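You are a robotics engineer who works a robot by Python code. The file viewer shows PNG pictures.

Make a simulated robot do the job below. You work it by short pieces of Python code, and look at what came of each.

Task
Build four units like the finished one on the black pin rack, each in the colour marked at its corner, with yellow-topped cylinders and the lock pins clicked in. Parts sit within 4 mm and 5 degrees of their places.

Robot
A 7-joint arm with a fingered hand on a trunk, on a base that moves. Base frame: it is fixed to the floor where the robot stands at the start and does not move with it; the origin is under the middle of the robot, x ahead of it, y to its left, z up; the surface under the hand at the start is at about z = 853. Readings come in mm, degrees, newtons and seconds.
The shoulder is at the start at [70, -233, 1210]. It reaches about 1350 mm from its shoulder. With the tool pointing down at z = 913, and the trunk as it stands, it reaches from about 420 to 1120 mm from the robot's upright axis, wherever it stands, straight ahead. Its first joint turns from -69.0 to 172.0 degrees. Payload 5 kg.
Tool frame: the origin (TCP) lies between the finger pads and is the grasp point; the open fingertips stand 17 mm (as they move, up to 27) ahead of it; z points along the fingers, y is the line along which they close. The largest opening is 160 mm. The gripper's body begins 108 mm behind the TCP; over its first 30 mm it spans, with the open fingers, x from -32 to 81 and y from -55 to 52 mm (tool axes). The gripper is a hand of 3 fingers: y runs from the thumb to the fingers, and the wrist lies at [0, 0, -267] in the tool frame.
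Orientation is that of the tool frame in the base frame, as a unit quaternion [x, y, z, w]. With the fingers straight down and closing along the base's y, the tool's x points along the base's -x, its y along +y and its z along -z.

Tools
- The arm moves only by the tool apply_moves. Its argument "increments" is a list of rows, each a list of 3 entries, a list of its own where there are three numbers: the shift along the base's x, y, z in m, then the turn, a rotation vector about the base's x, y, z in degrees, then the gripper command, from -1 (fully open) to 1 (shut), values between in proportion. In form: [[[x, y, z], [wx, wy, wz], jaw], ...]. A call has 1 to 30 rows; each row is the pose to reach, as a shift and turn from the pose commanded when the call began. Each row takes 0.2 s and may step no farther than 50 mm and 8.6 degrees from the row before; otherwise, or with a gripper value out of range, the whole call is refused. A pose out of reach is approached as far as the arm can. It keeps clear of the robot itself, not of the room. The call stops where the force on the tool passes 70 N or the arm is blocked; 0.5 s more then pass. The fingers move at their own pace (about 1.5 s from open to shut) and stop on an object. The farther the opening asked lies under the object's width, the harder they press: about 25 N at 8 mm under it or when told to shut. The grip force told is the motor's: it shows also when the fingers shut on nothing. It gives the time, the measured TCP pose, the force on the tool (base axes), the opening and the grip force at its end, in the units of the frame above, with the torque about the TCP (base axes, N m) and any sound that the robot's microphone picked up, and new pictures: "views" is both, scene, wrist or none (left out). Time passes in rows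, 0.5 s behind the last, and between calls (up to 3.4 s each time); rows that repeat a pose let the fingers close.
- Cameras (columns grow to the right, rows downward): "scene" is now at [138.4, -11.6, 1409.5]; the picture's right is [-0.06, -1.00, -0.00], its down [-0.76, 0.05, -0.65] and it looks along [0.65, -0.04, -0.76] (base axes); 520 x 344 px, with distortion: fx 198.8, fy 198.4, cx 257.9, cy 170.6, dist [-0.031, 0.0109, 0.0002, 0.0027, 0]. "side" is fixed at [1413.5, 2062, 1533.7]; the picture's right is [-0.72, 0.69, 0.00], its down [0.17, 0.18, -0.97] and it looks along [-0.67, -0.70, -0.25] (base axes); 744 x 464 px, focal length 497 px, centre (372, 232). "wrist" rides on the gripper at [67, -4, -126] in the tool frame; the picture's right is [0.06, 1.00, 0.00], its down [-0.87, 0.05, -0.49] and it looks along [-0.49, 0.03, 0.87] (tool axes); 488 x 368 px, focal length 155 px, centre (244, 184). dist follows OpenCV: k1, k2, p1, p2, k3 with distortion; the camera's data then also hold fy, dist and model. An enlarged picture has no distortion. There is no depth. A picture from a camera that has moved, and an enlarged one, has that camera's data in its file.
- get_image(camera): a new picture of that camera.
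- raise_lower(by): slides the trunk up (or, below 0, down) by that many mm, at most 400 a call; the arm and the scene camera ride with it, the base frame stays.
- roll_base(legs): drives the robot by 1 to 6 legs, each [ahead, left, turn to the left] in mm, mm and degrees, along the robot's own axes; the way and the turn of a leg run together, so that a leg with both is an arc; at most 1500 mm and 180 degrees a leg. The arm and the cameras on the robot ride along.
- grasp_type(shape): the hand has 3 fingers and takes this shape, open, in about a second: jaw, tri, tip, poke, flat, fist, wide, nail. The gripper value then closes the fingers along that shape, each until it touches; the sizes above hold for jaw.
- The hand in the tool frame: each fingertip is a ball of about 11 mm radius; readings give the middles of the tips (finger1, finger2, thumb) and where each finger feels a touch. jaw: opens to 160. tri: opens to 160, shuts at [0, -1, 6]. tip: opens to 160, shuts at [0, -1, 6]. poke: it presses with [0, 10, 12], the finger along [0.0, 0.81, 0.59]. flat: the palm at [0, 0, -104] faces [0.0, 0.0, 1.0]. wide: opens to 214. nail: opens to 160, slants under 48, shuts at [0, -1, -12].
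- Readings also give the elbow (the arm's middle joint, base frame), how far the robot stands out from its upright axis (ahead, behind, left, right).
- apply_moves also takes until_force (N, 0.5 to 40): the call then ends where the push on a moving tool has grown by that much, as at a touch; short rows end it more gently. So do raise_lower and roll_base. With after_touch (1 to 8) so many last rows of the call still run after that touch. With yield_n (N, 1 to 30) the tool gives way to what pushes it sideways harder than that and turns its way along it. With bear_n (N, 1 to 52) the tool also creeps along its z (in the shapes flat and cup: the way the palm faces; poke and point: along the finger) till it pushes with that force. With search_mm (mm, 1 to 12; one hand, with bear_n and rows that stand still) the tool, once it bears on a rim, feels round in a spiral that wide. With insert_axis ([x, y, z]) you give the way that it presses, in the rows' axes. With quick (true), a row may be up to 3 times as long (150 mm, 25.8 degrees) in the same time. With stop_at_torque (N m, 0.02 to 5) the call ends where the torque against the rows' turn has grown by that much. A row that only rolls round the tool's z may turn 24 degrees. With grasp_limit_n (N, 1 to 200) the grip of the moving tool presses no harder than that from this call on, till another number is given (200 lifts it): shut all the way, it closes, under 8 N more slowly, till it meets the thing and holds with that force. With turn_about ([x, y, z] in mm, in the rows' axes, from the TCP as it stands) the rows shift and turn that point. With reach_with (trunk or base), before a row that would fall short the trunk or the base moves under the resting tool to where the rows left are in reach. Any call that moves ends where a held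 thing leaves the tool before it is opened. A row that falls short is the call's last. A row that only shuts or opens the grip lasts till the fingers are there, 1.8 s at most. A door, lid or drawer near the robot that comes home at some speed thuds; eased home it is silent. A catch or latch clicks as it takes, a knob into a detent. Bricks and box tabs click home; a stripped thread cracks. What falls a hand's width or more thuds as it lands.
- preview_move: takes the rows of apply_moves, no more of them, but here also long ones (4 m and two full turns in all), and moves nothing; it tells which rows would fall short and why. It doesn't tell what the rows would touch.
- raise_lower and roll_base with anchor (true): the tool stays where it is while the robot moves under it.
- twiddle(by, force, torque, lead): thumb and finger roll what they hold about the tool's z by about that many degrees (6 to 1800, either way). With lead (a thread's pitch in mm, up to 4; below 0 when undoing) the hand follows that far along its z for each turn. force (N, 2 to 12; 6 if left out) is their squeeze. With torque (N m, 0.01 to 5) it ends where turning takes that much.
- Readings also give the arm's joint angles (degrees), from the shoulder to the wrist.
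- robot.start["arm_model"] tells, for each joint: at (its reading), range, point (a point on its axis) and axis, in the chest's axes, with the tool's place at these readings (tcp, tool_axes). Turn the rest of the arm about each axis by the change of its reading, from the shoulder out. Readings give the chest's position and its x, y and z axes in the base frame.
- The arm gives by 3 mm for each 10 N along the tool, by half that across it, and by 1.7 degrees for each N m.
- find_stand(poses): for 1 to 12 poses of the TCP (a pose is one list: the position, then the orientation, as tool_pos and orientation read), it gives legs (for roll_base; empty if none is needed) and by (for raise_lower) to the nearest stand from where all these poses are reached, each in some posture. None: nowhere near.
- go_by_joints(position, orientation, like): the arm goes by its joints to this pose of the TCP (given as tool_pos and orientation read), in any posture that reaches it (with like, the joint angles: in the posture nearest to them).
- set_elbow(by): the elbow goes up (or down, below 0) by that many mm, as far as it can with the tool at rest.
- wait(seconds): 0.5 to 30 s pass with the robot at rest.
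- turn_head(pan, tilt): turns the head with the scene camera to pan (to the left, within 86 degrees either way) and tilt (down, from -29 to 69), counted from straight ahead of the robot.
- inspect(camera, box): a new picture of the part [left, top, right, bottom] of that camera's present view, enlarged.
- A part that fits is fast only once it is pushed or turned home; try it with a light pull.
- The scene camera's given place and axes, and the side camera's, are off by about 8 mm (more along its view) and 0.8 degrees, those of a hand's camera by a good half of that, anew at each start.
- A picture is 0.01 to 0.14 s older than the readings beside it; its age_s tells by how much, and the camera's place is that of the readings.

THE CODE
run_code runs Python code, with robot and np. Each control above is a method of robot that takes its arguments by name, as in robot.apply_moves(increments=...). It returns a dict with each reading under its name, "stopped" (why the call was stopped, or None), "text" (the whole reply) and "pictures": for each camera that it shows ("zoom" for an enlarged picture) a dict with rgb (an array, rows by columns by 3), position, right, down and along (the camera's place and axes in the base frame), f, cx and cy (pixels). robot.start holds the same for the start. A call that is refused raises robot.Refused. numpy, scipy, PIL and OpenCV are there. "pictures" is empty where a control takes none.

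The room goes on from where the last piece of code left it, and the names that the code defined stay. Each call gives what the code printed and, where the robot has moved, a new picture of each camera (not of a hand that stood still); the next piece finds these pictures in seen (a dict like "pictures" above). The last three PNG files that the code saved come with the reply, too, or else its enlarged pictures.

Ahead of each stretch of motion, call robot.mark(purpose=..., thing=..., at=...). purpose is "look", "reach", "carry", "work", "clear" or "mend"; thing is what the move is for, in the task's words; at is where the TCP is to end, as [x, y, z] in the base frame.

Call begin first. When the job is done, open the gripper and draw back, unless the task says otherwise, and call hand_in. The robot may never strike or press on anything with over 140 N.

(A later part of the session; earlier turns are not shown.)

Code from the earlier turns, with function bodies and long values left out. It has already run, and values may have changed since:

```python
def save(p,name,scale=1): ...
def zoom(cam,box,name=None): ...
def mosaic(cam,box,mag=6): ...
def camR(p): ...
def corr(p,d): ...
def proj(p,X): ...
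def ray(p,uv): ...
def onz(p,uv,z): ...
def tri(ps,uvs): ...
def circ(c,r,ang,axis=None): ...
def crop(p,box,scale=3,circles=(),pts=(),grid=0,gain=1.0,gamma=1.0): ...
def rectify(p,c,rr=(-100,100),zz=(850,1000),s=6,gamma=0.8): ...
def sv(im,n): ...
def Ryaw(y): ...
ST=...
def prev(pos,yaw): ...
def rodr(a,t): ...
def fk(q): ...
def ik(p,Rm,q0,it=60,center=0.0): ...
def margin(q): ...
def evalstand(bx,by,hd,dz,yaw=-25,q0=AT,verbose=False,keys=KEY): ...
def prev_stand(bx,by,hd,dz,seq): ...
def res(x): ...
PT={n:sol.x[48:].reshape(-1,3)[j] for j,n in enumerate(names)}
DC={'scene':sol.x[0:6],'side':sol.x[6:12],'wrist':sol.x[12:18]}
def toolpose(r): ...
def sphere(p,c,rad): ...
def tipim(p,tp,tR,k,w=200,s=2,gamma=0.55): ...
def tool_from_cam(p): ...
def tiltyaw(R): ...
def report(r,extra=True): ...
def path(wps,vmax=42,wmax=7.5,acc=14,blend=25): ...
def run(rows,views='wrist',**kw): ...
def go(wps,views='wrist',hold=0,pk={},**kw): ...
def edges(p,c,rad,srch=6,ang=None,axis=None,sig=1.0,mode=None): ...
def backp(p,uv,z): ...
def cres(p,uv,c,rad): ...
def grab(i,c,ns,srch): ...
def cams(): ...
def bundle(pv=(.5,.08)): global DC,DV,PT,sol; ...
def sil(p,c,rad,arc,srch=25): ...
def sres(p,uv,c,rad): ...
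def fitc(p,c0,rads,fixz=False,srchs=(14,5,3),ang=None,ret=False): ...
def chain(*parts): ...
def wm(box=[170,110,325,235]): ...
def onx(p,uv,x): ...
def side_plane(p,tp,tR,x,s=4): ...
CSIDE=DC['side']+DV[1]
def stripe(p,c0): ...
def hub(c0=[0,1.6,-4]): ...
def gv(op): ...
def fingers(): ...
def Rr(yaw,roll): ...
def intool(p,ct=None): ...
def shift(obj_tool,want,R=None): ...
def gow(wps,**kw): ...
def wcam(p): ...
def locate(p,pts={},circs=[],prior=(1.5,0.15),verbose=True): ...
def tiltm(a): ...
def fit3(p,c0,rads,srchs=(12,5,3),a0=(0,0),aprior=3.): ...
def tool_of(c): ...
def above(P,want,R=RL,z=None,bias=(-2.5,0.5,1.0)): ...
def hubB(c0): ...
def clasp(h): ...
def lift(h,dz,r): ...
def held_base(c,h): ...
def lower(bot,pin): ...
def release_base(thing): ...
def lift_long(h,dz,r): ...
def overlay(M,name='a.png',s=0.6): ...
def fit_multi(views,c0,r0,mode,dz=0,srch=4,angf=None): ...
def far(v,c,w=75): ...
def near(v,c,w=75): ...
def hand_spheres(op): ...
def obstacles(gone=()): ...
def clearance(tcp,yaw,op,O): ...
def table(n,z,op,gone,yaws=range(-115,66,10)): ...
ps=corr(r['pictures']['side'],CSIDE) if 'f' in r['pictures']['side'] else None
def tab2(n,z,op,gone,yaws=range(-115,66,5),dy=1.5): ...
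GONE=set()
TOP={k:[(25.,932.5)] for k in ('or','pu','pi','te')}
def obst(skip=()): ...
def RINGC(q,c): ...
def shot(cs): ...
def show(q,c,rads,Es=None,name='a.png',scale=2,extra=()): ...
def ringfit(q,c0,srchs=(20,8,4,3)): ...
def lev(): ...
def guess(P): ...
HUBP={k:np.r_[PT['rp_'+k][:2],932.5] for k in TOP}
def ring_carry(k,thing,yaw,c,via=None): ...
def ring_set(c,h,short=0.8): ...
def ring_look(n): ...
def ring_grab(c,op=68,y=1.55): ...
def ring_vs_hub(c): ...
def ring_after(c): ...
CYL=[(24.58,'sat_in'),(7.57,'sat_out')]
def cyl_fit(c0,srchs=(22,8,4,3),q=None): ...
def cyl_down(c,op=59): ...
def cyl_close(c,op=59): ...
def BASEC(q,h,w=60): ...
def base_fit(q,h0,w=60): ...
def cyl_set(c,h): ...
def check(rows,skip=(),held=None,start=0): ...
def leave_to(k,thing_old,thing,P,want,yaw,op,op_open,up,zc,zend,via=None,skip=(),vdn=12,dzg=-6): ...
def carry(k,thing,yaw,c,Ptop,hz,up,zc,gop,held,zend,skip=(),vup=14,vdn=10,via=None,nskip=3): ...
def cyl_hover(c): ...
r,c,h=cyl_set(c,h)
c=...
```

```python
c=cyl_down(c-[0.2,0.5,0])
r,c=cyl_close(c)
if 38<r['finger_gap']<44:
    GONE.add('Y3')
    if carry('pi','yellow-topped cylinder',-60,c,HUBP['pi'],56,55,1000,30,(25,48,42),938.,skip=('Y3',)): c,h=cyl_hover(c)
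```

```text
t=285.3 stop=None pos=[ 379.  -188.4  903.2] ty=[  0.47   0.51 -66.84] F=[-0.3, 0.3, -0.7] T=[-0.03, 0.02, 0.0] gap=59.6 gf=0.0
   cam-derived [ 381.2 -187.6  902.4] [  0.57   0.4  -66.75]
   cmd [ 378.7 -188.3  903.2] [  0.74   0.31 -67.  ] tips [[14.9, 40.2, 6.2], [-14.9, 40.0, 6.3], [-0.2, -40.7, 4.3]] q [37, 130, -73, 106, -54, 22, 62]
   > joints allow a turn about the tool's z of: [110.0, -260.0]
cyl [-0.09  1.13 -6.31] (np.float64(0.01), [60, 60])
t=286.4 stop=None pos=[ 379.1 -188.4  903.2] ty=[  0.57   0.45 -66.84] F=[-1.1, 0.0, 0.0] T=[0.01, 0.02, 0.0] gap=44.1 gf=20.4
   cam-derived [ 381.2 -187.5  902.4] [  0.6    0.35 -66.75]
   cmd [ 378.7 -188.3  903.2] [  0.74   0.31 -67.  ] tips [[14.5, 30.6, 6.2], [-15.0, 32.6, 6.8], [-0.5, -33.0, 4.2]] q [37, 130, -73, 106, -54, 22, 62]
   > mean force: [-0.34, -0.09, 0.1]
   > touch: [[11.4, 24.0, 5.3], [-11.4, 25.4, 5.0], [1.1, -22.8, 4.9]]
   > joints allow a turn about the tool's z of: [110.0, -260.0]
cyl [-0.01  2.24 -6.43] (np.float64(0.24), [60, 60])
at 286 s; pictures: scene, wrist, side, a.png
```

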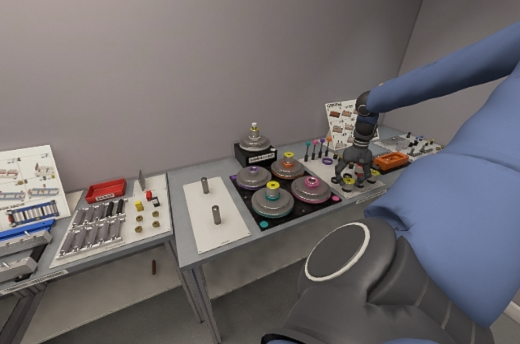

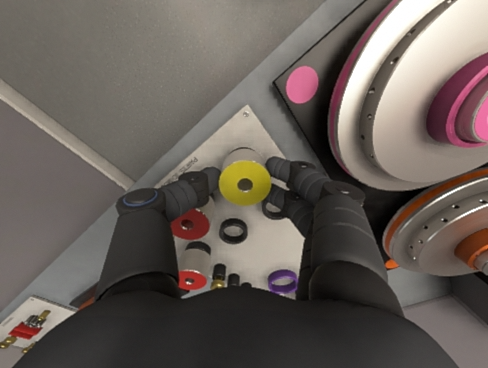

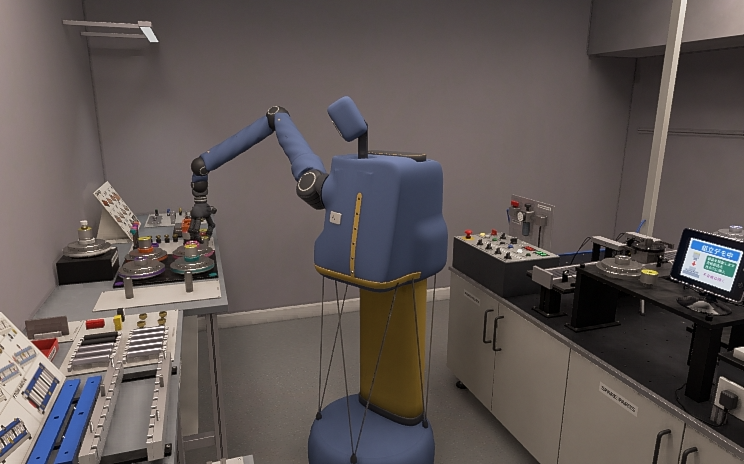

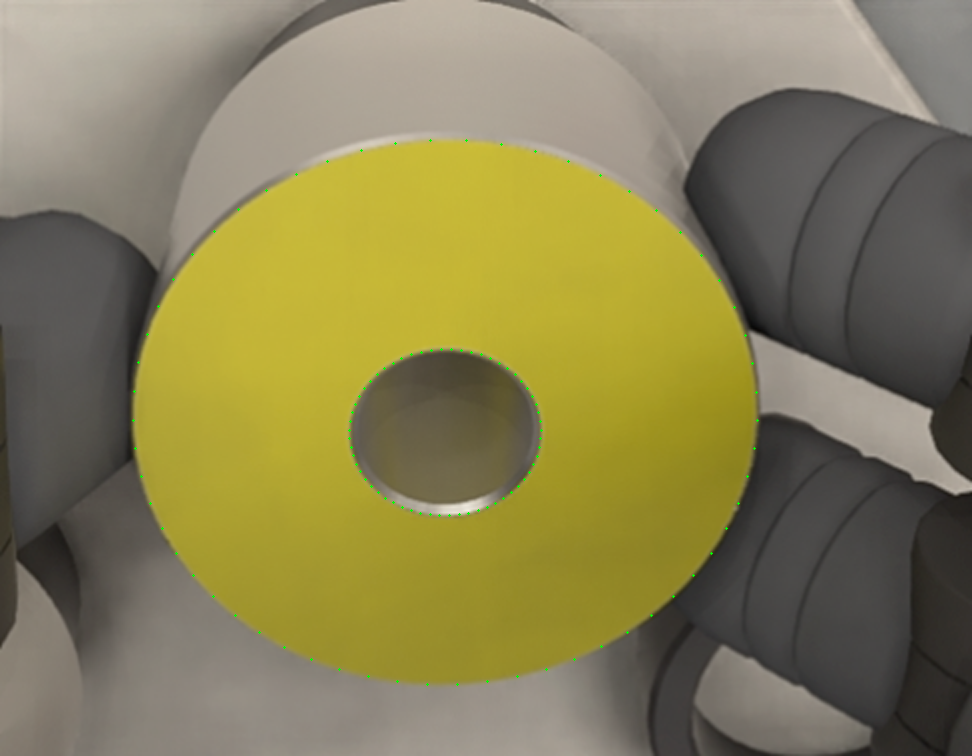

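```python
GONE.add('Y3')
if carry('pi','yellow-topped cylinder',-60,c,HUBP['pi'],56,55,1000,30,(25,48,42),938.,skip=('Y3',)): c,h=cyl_hover(c)
```

```text
rows 14 clear (np.float64(8.0), 'u_pi', 11, 'part')
t=289.7 stop=None pos=[494.5 -53.4 989.1] ty=[  0.6    0.58 -60.  ] F=[0.5, 0.3, -1.5] T=[-0.02, 0.01, -0.01] gap=42.1 gf=19.7
   cam-derived [497.6 -53.8 990.2] [  0.76   0.33 -59.96]
   cmd [493.7 -52.7 990. ] [  0.69   0.4  -60.  ] tips [[14.5, 30.6, 6.2], [-15.5, 31.4, 6.4], [-0.5, -33.0, 4.2]] q [30, 130, -50, 117, -62, 24, 73]
   > mean force: [0.27, 0.01, -1.91]
   > touch: [[11.1, 24.5, 6.0], [-11.1, 23.9, 6.1], [1.2, -23.0, 4.0]]
   > joints allow a turn about the tool's z of: [100.0, -250.0]
cyl [-0.1   2.07 -5.78] (np.float64(0.24), [60, 60])
base [ 1.07  4.11 55.27] (np.float64(0.13), [31, 47, 51])
at 290 s; pictures: scene, wrist, side, a.png
```

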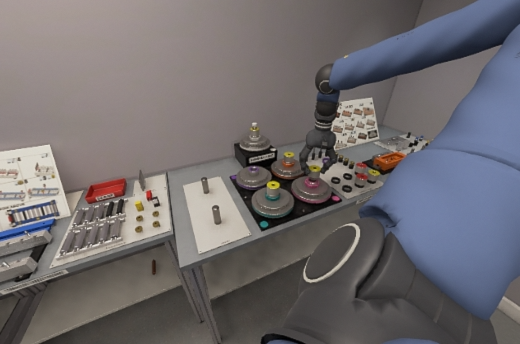

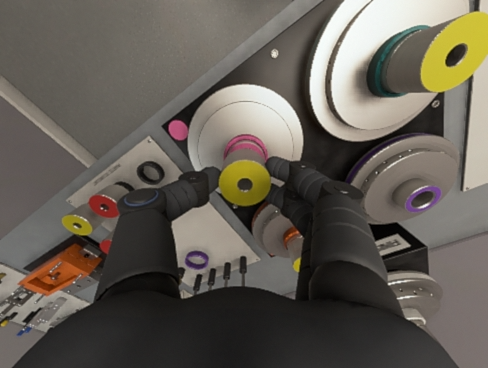

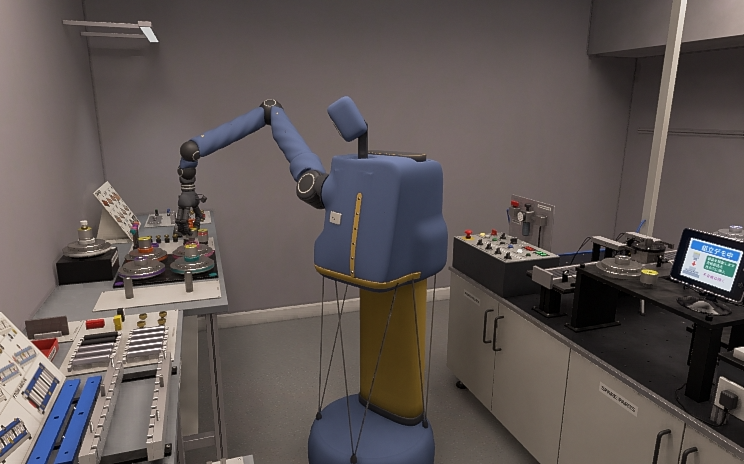

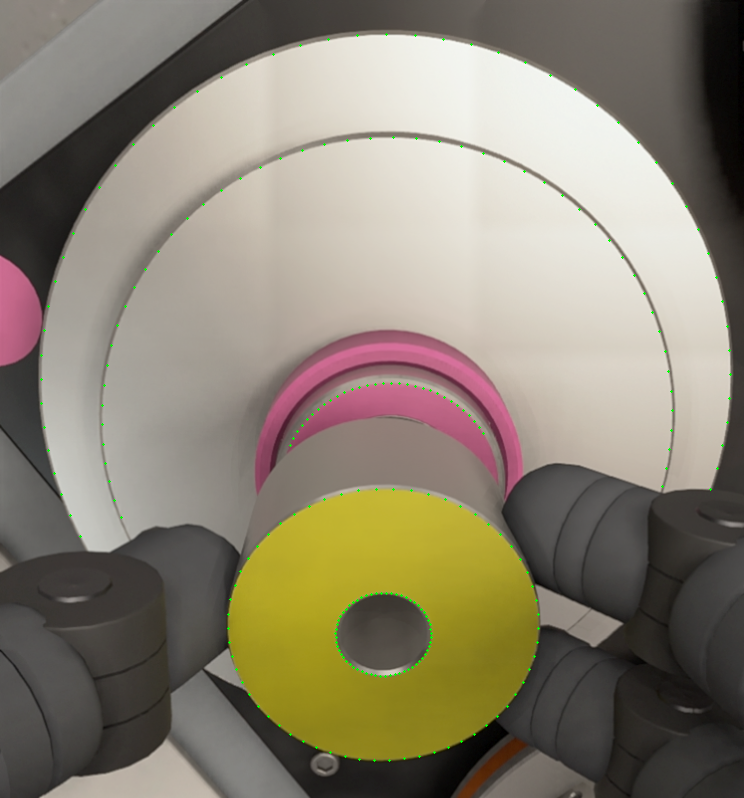

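```python
r,c,h=cyl_set(c,h)
g=tuple(GONE)
tab2('B1',893,30,g,dy=3); tab2('B2',893,30,g+('B1',),dy=3); tab2('B3',893,30,g+('B1','B2'),dy=3); tab2('B4',893,30,g+('B1','B2','B3'),dy=3)
p=mosaic('scene',[328,152,380,182]); save(p,'b.png',2)
```

```text
t=291.8 stop=None pos=[495.4 -51.8 963.2] ty=[  0.64   0.42 -60.  ] F=[-0.4, -0.2, -0.3] T=[0.04, -0.05, 0.0] gap=41.9 gf=20.0
   cam-derived [497.  -53.1 962.7] [  0.67   0.38 -59.93]
   cmd [494.7 -50.8 962.9] [  0.69   0.4  -60.  ] tips [[14.5, 30.6, 6.2], [-15.5, 31.4, 6.4], [-0.5, -33.0, 4.2]] q [30, 128, -52, 118, -60, 21, 74]
   > touch: [[11.1, 23.8, 5.7], [-10.8, 23.6, 6.0], [0.8, -23.1, 3.9]]
   > joints allow a turn about the tool's z of: [100.0, -250.0]
z0 980.9 zf 963.9
cyl [-0.06  2.03 -5.9 ] (np.float64(0.02), [60, 60])
base [-0.4   2.79 28.89] (np.float64(0.1), [43, 47]) gap [-0.33  0.76 -0.21]
B1 ('Y2', 'R_pi', 'R_te', 'Y3', 'Y1', 'R_or') -45:-4(P_or) -40:0(P_or) -35:4(P_or) -30:7(P_or) -25:10(P_or) -20:9(B2) -15:6(B2) -10:4(B2) -5:2(B2) 0:-1(B2) 5:-3(B2)
B2 ('Y2', 'R_pi', 'R_te', 'Y3', 'Y1', 'R_or', 'B1') -70:-4(B1) -65:-2(B1) -60:1(B1) -55:2(B1) -50:3(B1) -45:5(B1) -40:7(B1) -35:9(B1) -30:11(B1) -25:11(B3) -20:9(B3) -15:7(B3) -10:4(B3) -5:2(B3) 0:-0(B3) 5:-2(B3)
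B3 ('Y2', 'R_pi', 'R_te', 'Y3', 'Y1', 'R_or', 'B1', 'B2') -65:-2(B2) -60:0(B2) -55:2(B2) -50:3(B2) -45:5(B2) -40:7(B2) -35:9(B2) -30:11(B2) -25:11(B4) -20:9(B4) -15:7(B4) -10:4(B4) -5:2(B4) 0:-0(B4) 5:-2(B4)
B4 ('Y2', 'R_pi', 'R_te', 'Y3', 'Y1', 'R_or', 'B1', 'B2', 'B3') -70:-4(B3) -65:-2(B3) -60:1(B3) -55:2(B3) -50:4(B3) -45:5(B3) -40:7(B3) -35:9(B3) -30:11(B3) -25:12(R1) -20:10(R1) -15:8(R1) -10:6(R1) -5:3(R1) 0:-0(R1) 5:-4(R1)
at 292 s; pictures: scene, wrist, side, a.png, b.png
```

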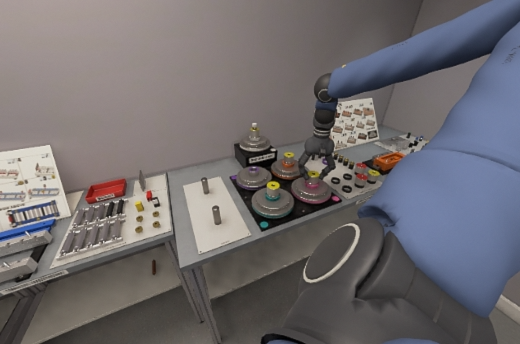

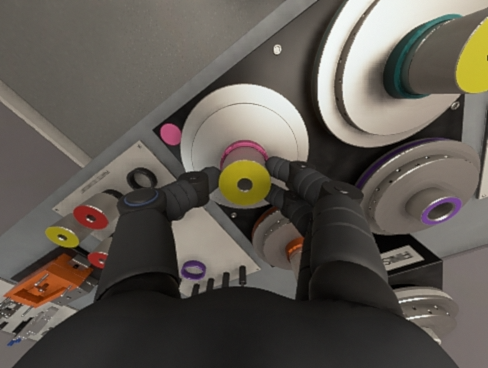

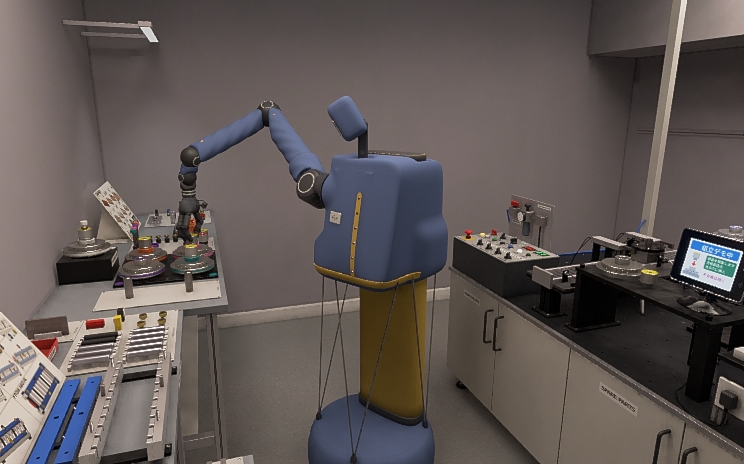

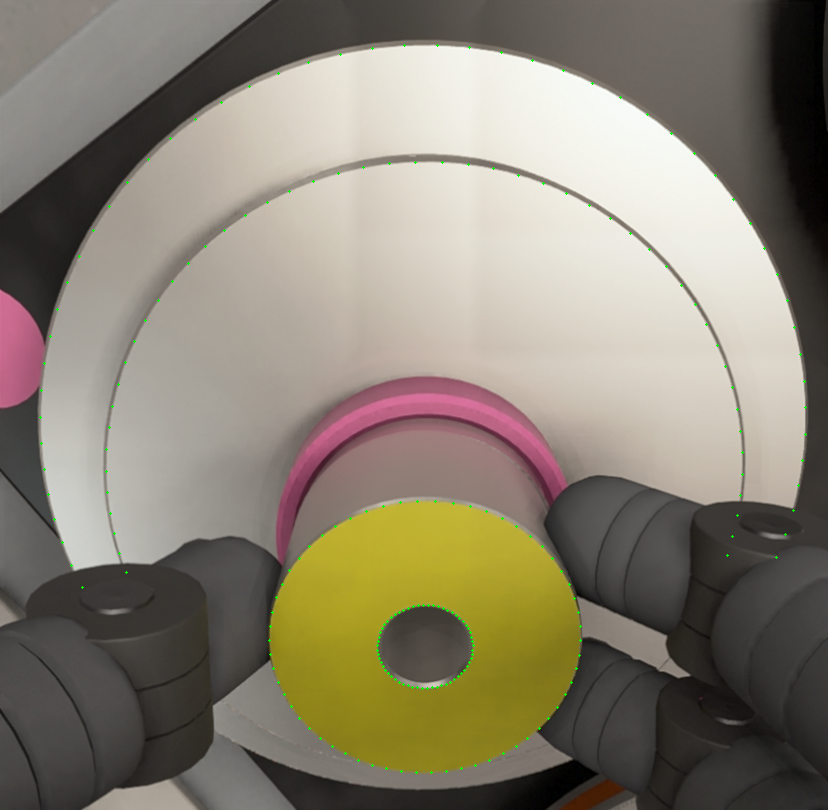

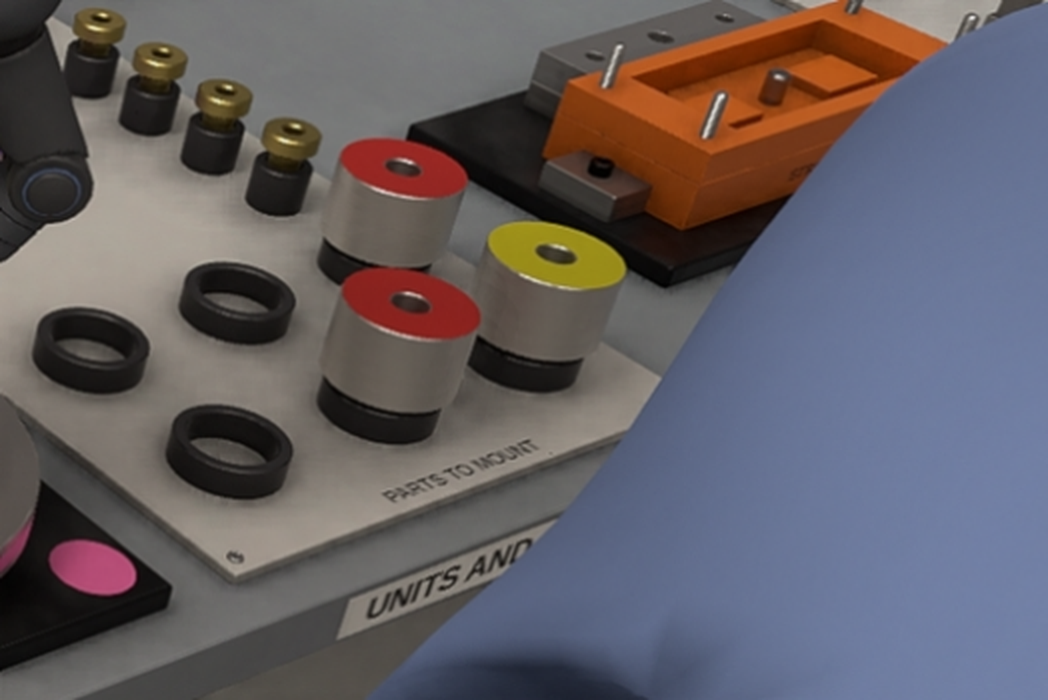

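```python
p=mosaic('scene',[320,95,415,185]); 
pc=corr(p,DC['scene']) if 'scene' in DC else p
print(proj(pc,np.array([PT['B1'],PT['B4'],PT['ts_br'],PT['Y4']])).round(0))
sv(crop(p,[0,0,p['rgb'].shape[1],p['rgb'].shape[0]],2,grid=50),'a.png')
```

```text
[[ 98. 358.]
 [195. 414.]
 [ 62. 352.]
 [326. 475.]]
at 292 s; pictures: a.png
```

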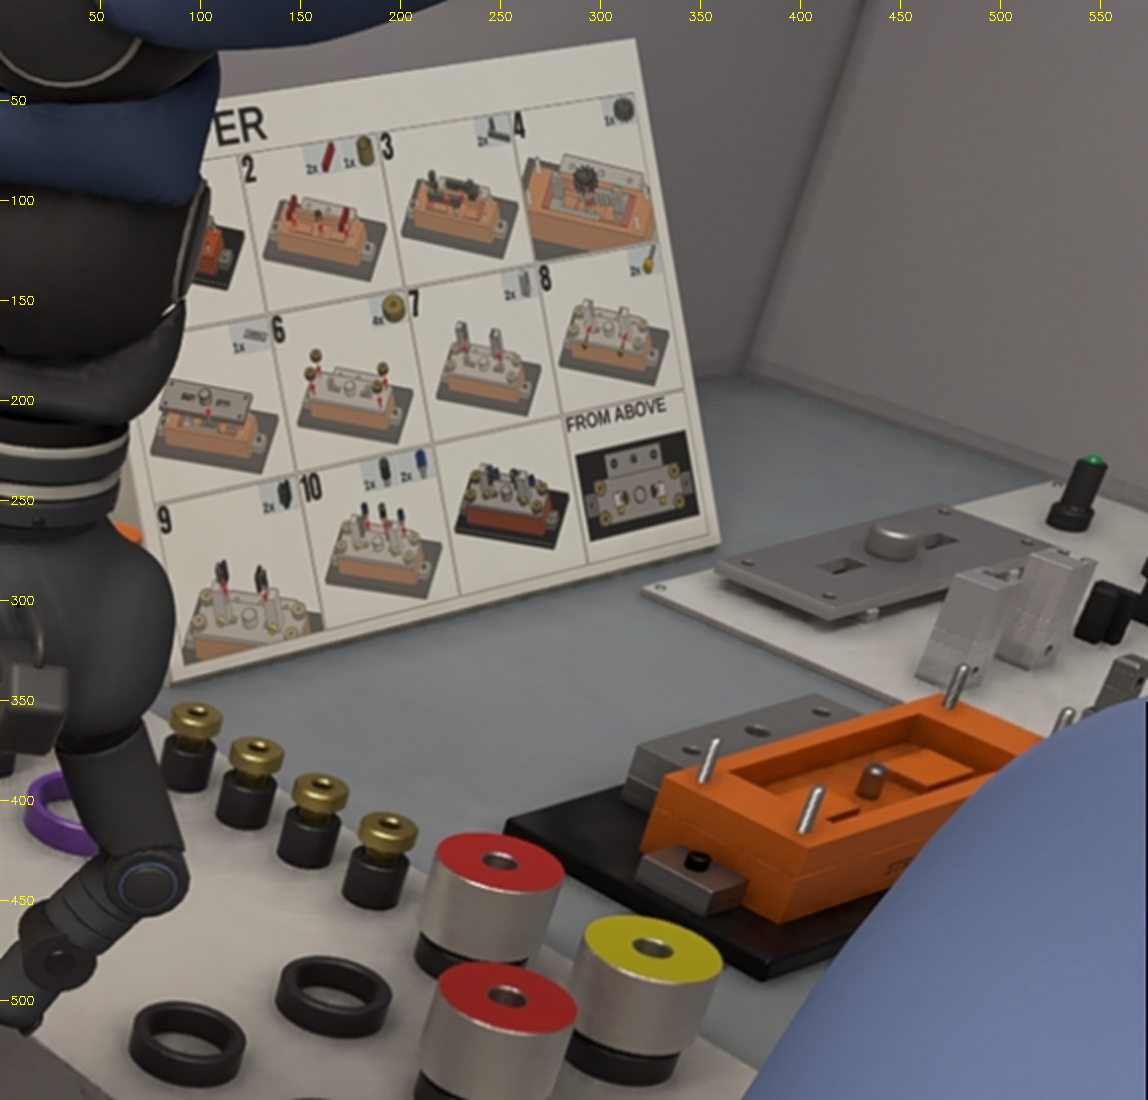

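```python
def bp(uv,z): return backp(pc,np.array([uv],float),z)[0].round(0)
print('board bl',bp([86,343],851),'br',bp([360,274],851))
print('plate',bp([253,411],862),bp([382,483],862),'orange',bp([332,388],900),bp([398,425],900),'grey',bp([315,374],900), 'pin',bp([352,391],900),bp([402,416],900))
```

```text
board bl [ 592. -555.  851.] br [ 415. -935.  851.]
plate [ 406. -494.  862.] [ 283. -436.  862.] orange [ 351. -509.  900.] [ 290. -473.  900.] grey [ 371. -527.  900.] pin [ 336. -514.  900.] [ 291. -493.  900.]
at 292 s; pictures: none, as the robot has not moved
```

```python
TOP['pi'].append((25,967.5))
_obst0=obst
def obst(skip=()):
    O=_obst0(skip)
    for t in np.linspace(0,0.5,8): O.append(('board',np.array([592,-555])*(1-t)+np.array([415,-935])*t+30*np.array([0.907,-0.421]),35,1150))
    for xy in ([351,-520],[320,-505],[290,-490]): O.append(('fixture',np.array(xy),25,925))
    return O
if leave_to('pi','yellow-topped cylinder','bush',PT['B1'],[0,3,28],-25,30,59,42,1008,985,dzg=2):
    c0=guess(PT['B1']); q=shot([(c0,30)]); print(c0); show(q,c0,[(12,''),(4.25,'')],scale=3)
```

```text
rows 20 clear (np.float64(10.4), 'P_or', 19, 'hand')
rows 20 clear (np.float64(10.4), 'P_or', 19, 'hand')
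t=292.9 stop=None pos=[495.3 -51.6 963. ] ty=[  0.6    0.58 -60.  ] F=[-0.7, 0.3, 0.0] T=[-0.01, 0.03, -0.02] gap=58.9 gf=0.0
   cmd [494.7 -50.8 962.9] [  0.69   0.4  -60.  ] tips [[14.6, 39.8, 5.3], [-14.1, 40.2, 6.8], [-0.1, -40.9, 4.2]] q [30, 128, -52, 118, -60, 21, 74]
   > mean force: [0.24, 0.06, 0.54]
   > joints allow a turn about the tool's z of: [100.0, -250.0]
t=297.9 stop=None pos=[ 541.5 -448.8  922.4] ty=[  0.04   0.7  -24.82] F=[0.9, 0.1, -0.6] T=[0.04, -0.01, 0.01] gap=28.6 gf=0.1
   cam-derived [ 542.9 -449.6  921.6] [  0.14   0.76 -24.74]
   cmd [ 540.  -448.   921.3] [  0.34   0.73 -25.  ] tips [[15.1, 25.2, 6.3], [-15.2, 24.6, 6.1], [0.8, -27.5, 4.8]] q [-20, 113, -41, 49, -48, 55, 7]
   > mean force: [-0.11, -0.04, 0.02]
   > joints allow a turn about the tool's z of: [200.0, -290.0]
[ 0.  3. 28.]
at 298 s; pictures: scene, wrist, side, a.png
```

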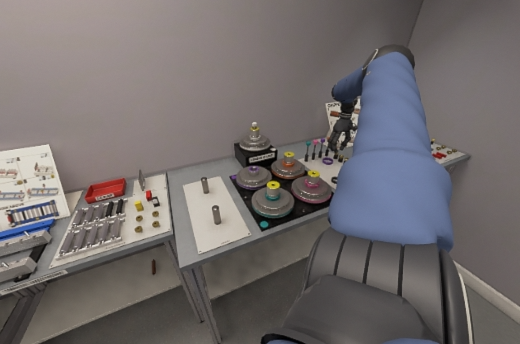

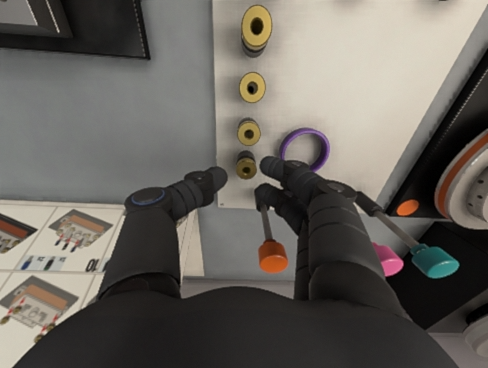

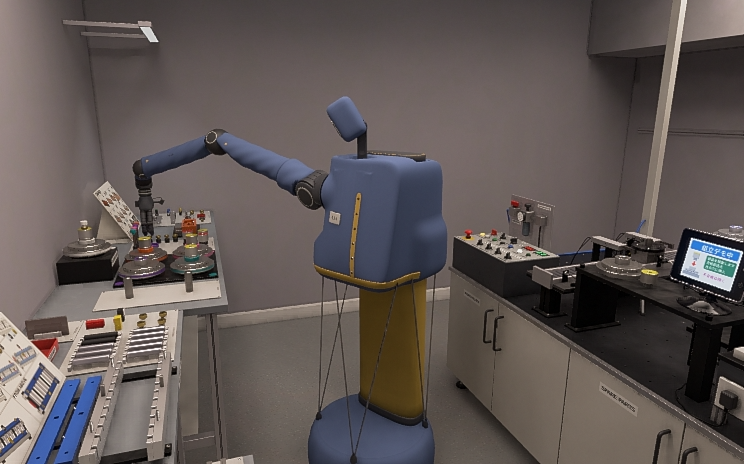

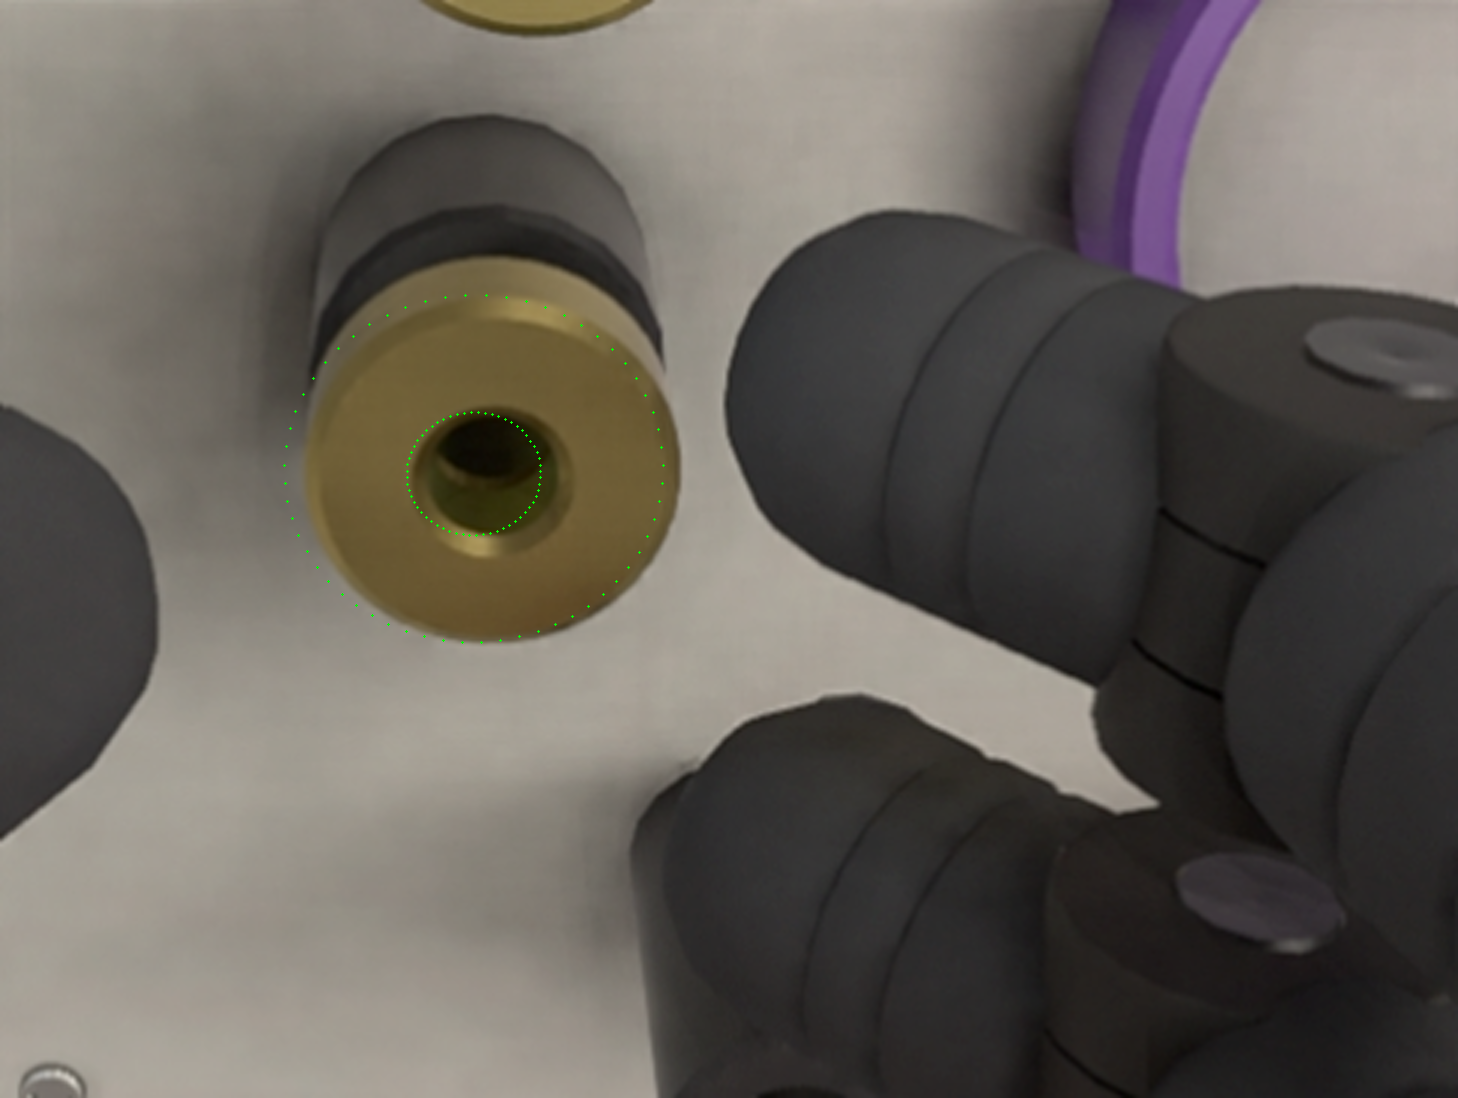

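```python
def BUSHC(q,c): return [(12,'sat_in',1.0,far(q,c,95)),(12,'sat_in',8.0,near(q,c,60))]
def bush_fit(q,c0,fixz=True,srchs=(14,6,3)):
    c=np.array(c0,float); c,qq=fitc(q,c,BUSHC(q,c),fixz=fixz,srchs=srchs); print('bush',c.round(2),qq); return c
c=bush_fit(q,c0); c_f=bush_fit(q,c,fixz=False,srchs=(4,3))
show(q,c,BUSHC(q,c)+[(5.2,''),(11,'')],scale=3)
cs=[guess(PT[n])+(c-c0) for n in ('B2','B3','B4')]
q2=shot([(x,18) for x in cs]+[(c,18)])
def flat(q,c0):
    return fitc(q,c0,[(12,'sat_in',1.0)],fixz=True,srchs=(14,6,3))[0]
b3=flat(q2,cs[1]); print(b3, np.linalg.norm((b3-c)[:2]), np.linalg.norm((PT['B3']-PT['B1'])[:2]))
b3f=fitc(q2,b3,[(12,'sat_in',1.0)],srchs=(4,3)); print(b3f)
```

```text
bush [-0.34  4.17 28.  ] (np.float64(0.25), [48, 31])
bush [-0.36  4.18 28.06] (np.float64(0.24), [48, 31])
Traceback (most recent call last):
  File "code113", line 7, in <module>
    q2=shot([(x,18) for x in cs]+[(c,18)])
  File "code83", line 29, in shot
    return intool(mosaic('wrist',[int(uv[:,0].min()),int(uv[:,1].min()),int(uv[:,0].max()),int(uv[:,1].max())]))
                  ~~~~~~^^^^^^^^^^^^^^^^^^^^^^^^^^^^^^^^^^^^^^^^^^^^^^^^^^^^^^^^^^^^^^^^^^^^^^^^^^^^^^^^^^^^^^^
  File "code5", line 16, in mosaic
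    tiles.append(robot.inspect(camera=cam,box=[x0,y0,x0+int(tw),y0+int(th)])['pictures']['zoom'])
                 ~~~~~~~~~~~~~^^^^^^^^^^^^^^^^^^^^^^^^^^^^^^^^^^^^^^^^^^^^^^
Refused: -7 is not a number from 0 to 368
at 298 s; pictures: a.png
```

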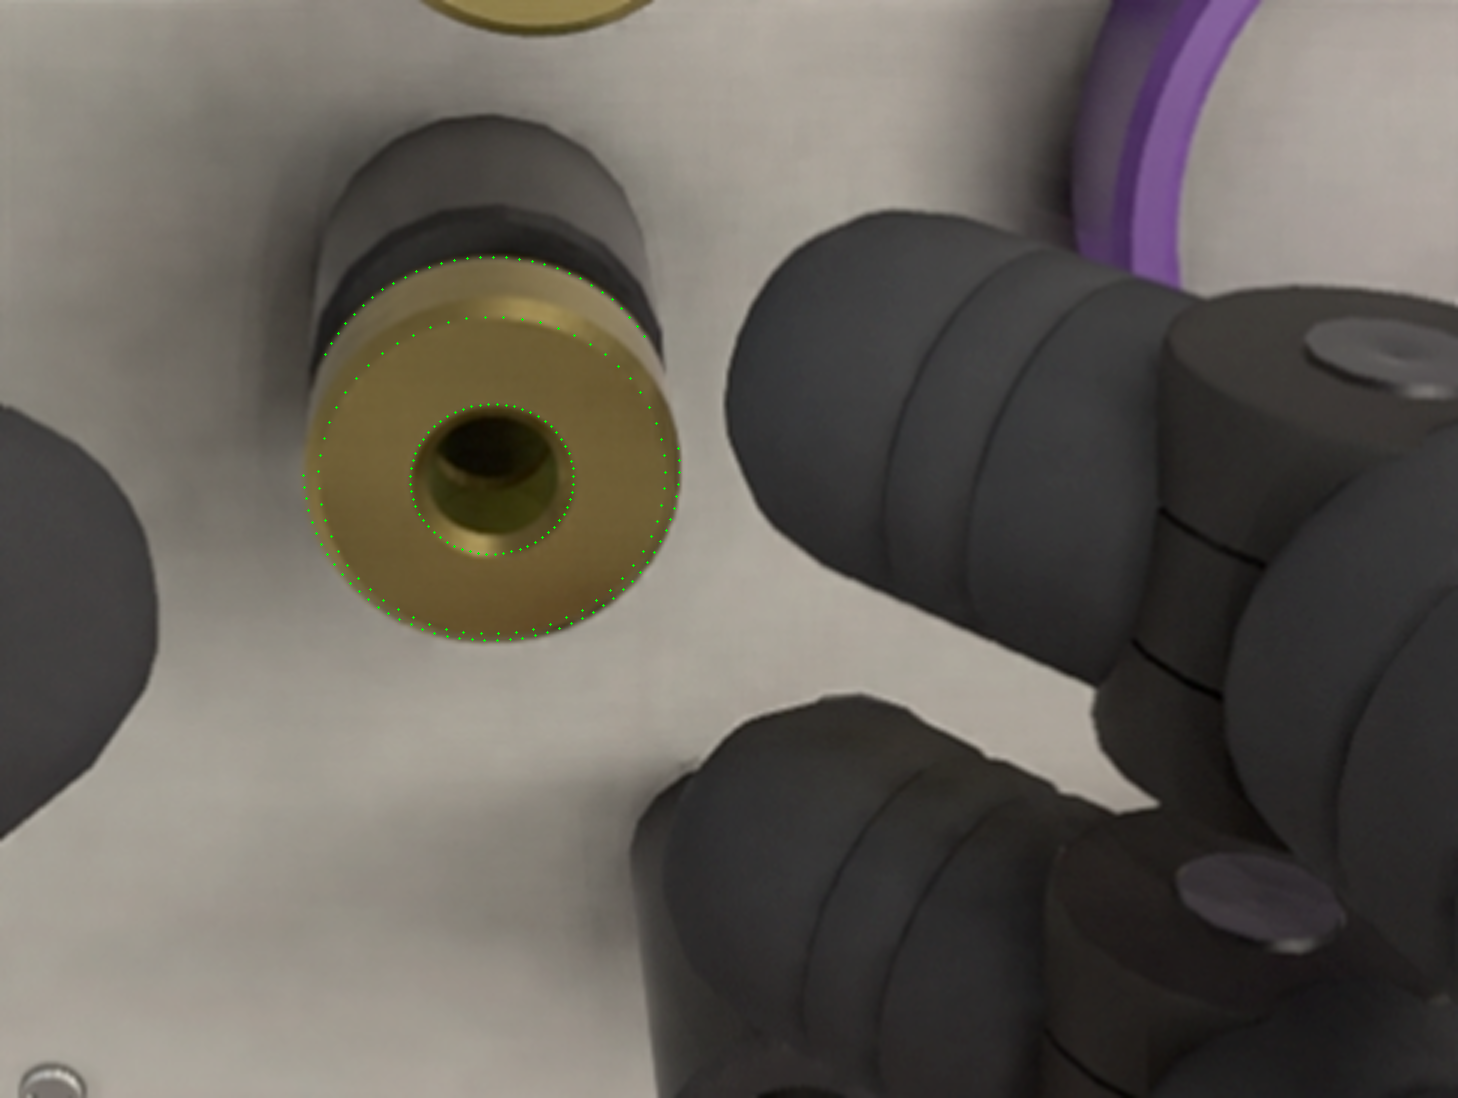

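```python
def shot(cs):
    q=intool(dict(f=155.3,cx=244.,cy=184.)); uv=np.vstack([proj(q,circ(np.array(c,float),r_,np.arange(0,360,20.))) for c,r_ in cs])
    return intool(mosaic('wrist',[max(int(uv[:,0].min()),0),max(int(uv[:,1].min()),0),min(int(uv[:,0].max()),488),min(int(uv[:,1].max()),368)]))
BY=[3.0]
def bush_down(c,op=30):
    d=shift(c,[0.1,BY[0],2.2]); P=ST['pos']+d; Rc=ST['R']; p0=ST['pos']
    r=run(chain([([P[0],P[1],p0[2]-7],Rc,op,8),(P,Rc,op,8)],('hold',1)))
    c0=np.array([0.1,BY[0],2.2]); q=shot([(c0,26)]); c=bush_fit(q,c0); c=bush_fit(q,c,fixz=False,srchs=(4,3)); show(q,c,BUSHC(q,c)+[(5.2,''),(11,'')],scale=2); return c
c=bush_down(c)
```

```text
t=299.3 stop=None pos=[ 541.1 -448.7  894.8] ty=[  0.04   0.7  -24.71] F=[-0.3, -0.7, 0.3] T=[0.0, 0.0, -0.01] gap=28.6 gf=0.0
   cam-derived [ 543.  -447.5  895.5] [  0.13   0.73 -24.67]
   cmd [ 540.9 -447.1  895.5] [  0.34   0.73 -25.  ] tips [[15.1, 25.2, 6.3], [-15.2, 24.6, 6.1], [0.8, -27.5, 4.8]] q [-20, 112, -40, 49, -48, 54, 8]
   > joints allow a turn about the tool's z of: [200.0, -290.0]
bush [-1.03  2.56  2.2 ] (np.float64(0.48), [47, 31])
bush [-0.81  2.57  1.77] (np.float64(0.28), [45, 31])
at 299 s; pictures: scene, wrist, side, a.png
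```

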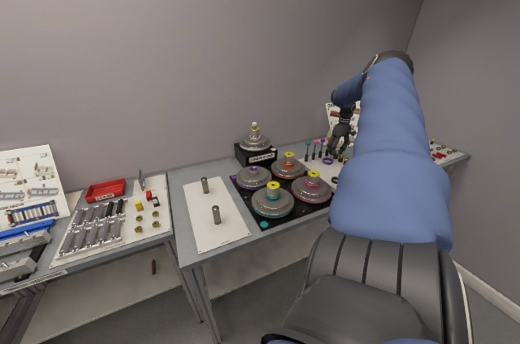

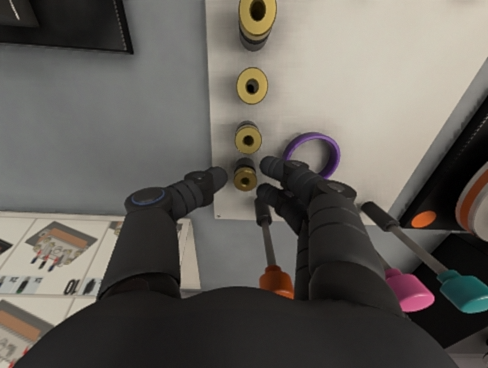

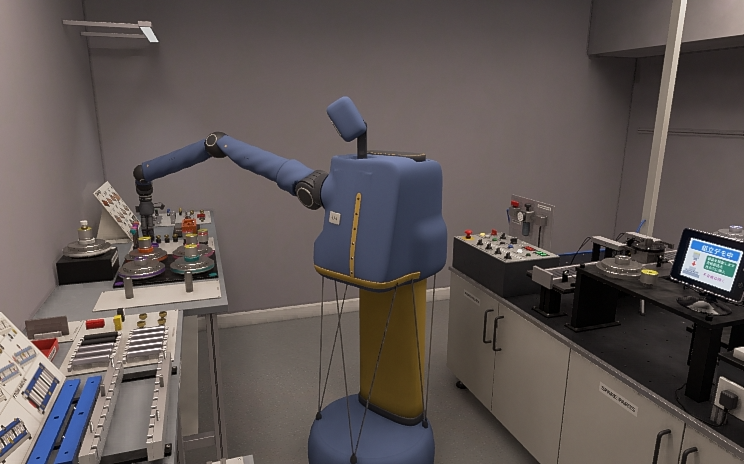

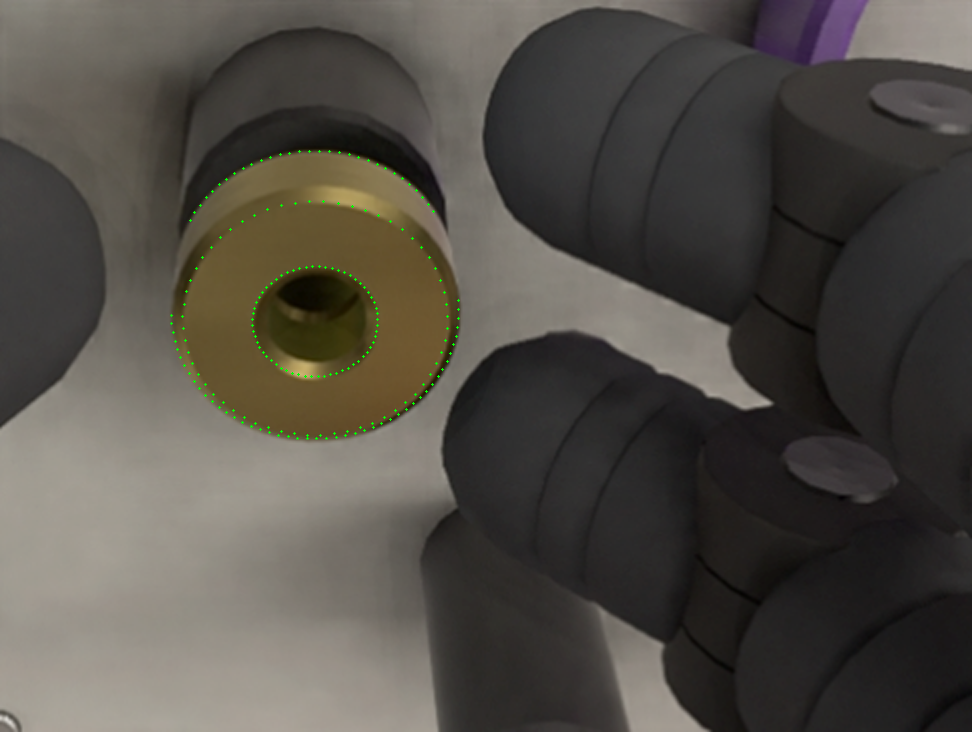

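```python
def bush_close(c,op=30,lim=8):
    d=shift(c,[0.0,BY[0],2.0]); Rc=ST['R']
    rows=chain([(ST['pos']+d,Rc,op)],('grip',0)) if np.linalg.norm(d)>0.5 else chain(('grip',0))
    r=run(rows,grasp_limit_n=lim)
    c0=np.array([0.,BY[0],2.]); q=shot([(c0,26)]); c=bush_fit(q,c0); c=bush_fit(q,c,fixz=False,srchs=(4,3)); show(q,c,BUSHC(q,c)+[(5.2,''),(11,'')],scale=2); return r,c
r,c=bush_close(c)
```

```text
t=300.5 stop=None pos=[ 541.8 -448.1  894.8] ty=[  0.06   0.81 -24.96] F=[-0.9, -0.1, 0.7] T=[-0.04, -0.03, 0.01] gap=13.1 gf=7.8
   cam-derived [ 543.8 -449.3  894.2] [  0.14   0.64 -24.8 ]
   cmd [ 541.5 -447.8  895.7] [  0.34   0.73 -25.  ] tips [[15.2, 16.9, 6.9], [-15.5, 15.2, 5.6], [-0.1, -18.8, 5.0]] q [-21, 111, -40, 49, -48, 54, 8]
   > touch: [[9.6, 9.8, 6.5], [-6.6, 11.0, 5.5], [0.2, -10.0, 4.7]]
   > joints allow a turn about the tool's z of: [200.0, -290.0]
bush [-0.11  2.12  2.  ] (np.float64(0.58), [43, 22])
bush [0.56 2.16 0.76] (np.float64(0.23), [43, 22])
at 300 s; pictures: scene, wrist, side, a.png
```

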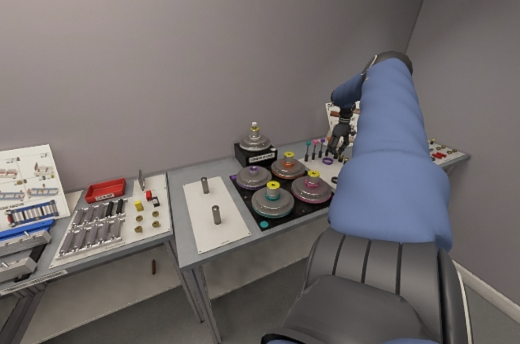

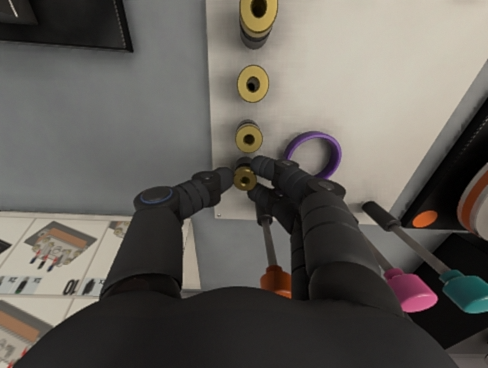

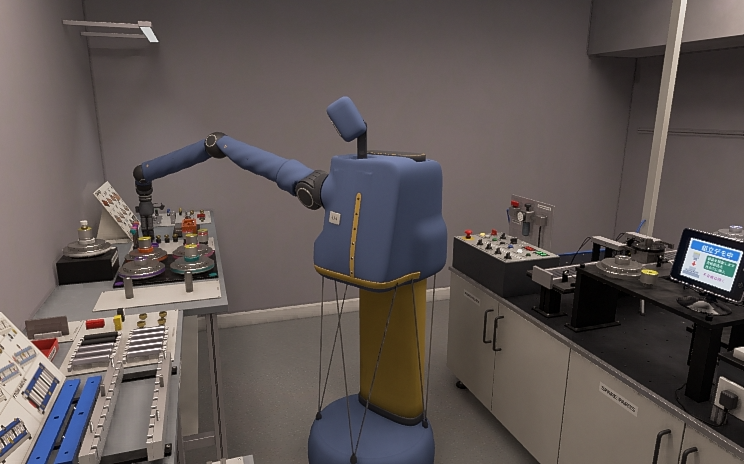

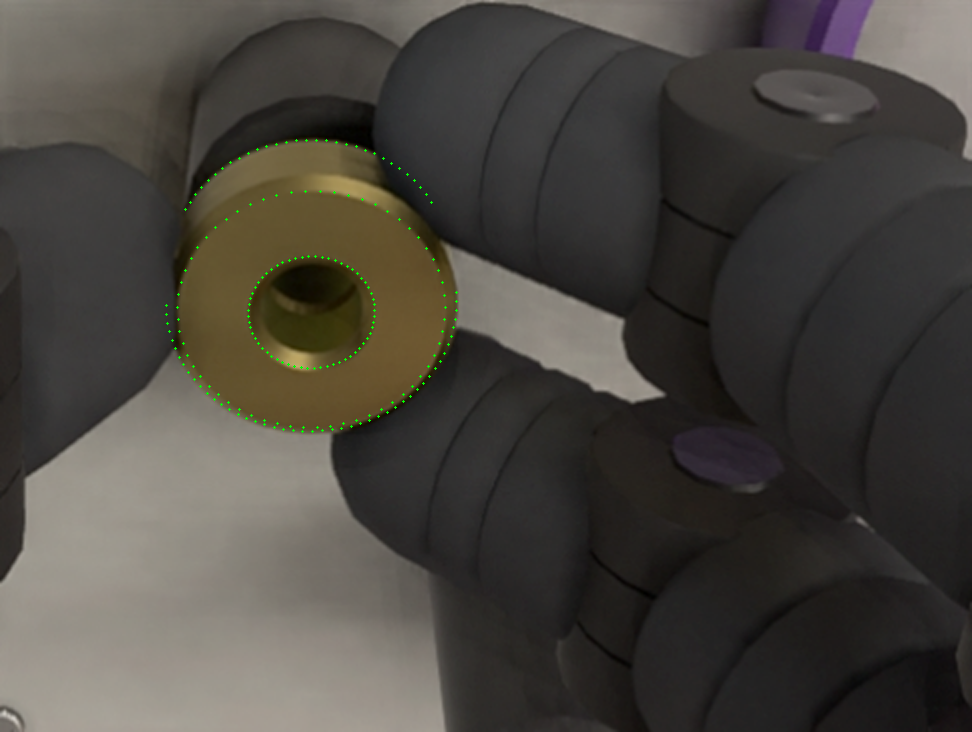

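```python
GONE.add('B1'); BY[0]=2.4
CYLP={k:np.r_[PT['rp_'+k][:2],967.5] for k in TOP}
def sideview(P,rr,zz,name,s=12):
    uv=proj(ps,np.array([[P[0],P[1],zz[0]],[P[0],P[1],zz[1]]])); w=rr[1]*497/2000+3
    p=corr(mosaic('side',[int(uv[:,0].min()-w),int(uv[1,1]-3),int(uv[:,0].max()+w),int(uv[0,1]+3)]),CSIDE); im=rectify(p,P,rr=rr,zz=zz,s=s); 
    if name: sv(im,name)
    return p,im
def sceneview(P,rr,zz,name,s=12):
    p0=robot.inspect(camera='scene',box=[0,0,520,344])['pictures']['zoom']; uv=proj(corr(p0,DC['scene']),np.array([[P[0],P[1],(zz[0]+zz[1])/2]]))[0]
    uv=(uv-[p0['cx'],p0['cy']])*198.6/p0['f']+[257.9,170.6]
    p=corr(mosaic('scene',[int(uv[0]-42),int(uv[1]-28),int(uv[0]+42),int(uv[1]+28)]),DC['scene']); im=rectify(p,P,rr=rr,zz=zz,s=s)
    if name: sv(im,name)
    return p,im
if carry('te','bush',-25,c,CYLP['te'],45,100,1028,0,(12,37,13),990.,skip=('B1',),vup=12):
    q=shot([([0,2,2],26),([0,2,45],30)]); c=bush_fit(q,c,fixz=False,srchs=(6,4,3))
    h0=np.array([c[0],c[1],45.]); h,qq=fitc(q,h0,CYL[:1],fixz=True,srchs=(22,8)); h,qq=fitc(q,h,CYL[:1],srchs=(6,4,3)); print('cyl',h.round(2),qq)
    show(q,c,BUSHC(q,c),extra=[(h,CYL)],scale=3)
    p1,im1=sideview(PT['rp_te'],(-35,35),(950,1025),None); p2,im2=sceneview(PT['rp_te'],(-35,35),(950,1025),None); sv(np.hstack([im1,im2]),'b.png')
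```

```text
rows 26 clear (np.float64(8.0), 'u_te', 23, 'part')
t=306.6 stop=None pos=[ 576.5  120.4 1012.3] ty=[  0.15   0.67 -24.82] F=[1.2, -0.1, 0.4] T=[-0.02, 0.02, 0.01] gap=12.4 gf=7.7
   cam-derived [ 579.7  120.6 1012.4] [  0.11   0.65 -24.61]
   cmd [ 577.   121.9 1014. ] [  0.34   0.73 -25.  ] tips [[15.5, 16.9, 6.2], [-15.5, 15.2, 5.6], [-0.1, -18.8, 5.0]] q [15, 128, -25, 128, -60, 25, 62]
   > mean force: [0.04, -0.13, -0.4]
   > touch: [[10.5, 11.7, 6.5], [-8.1, 10.9, 5.8], [-0.7, -9.2, 4.5]]
   > joints allow a turn about the tool's z of: [110.0, -230.0]
bush [-5.31  3.32  9.7 ] (np.float64(0.27), [45, 2])
cyl [-0.98  3.59 44.57] (np.float64(0.02), [27])
at 307 s; pictures: scene, wrist, side, a.png, b.png
```

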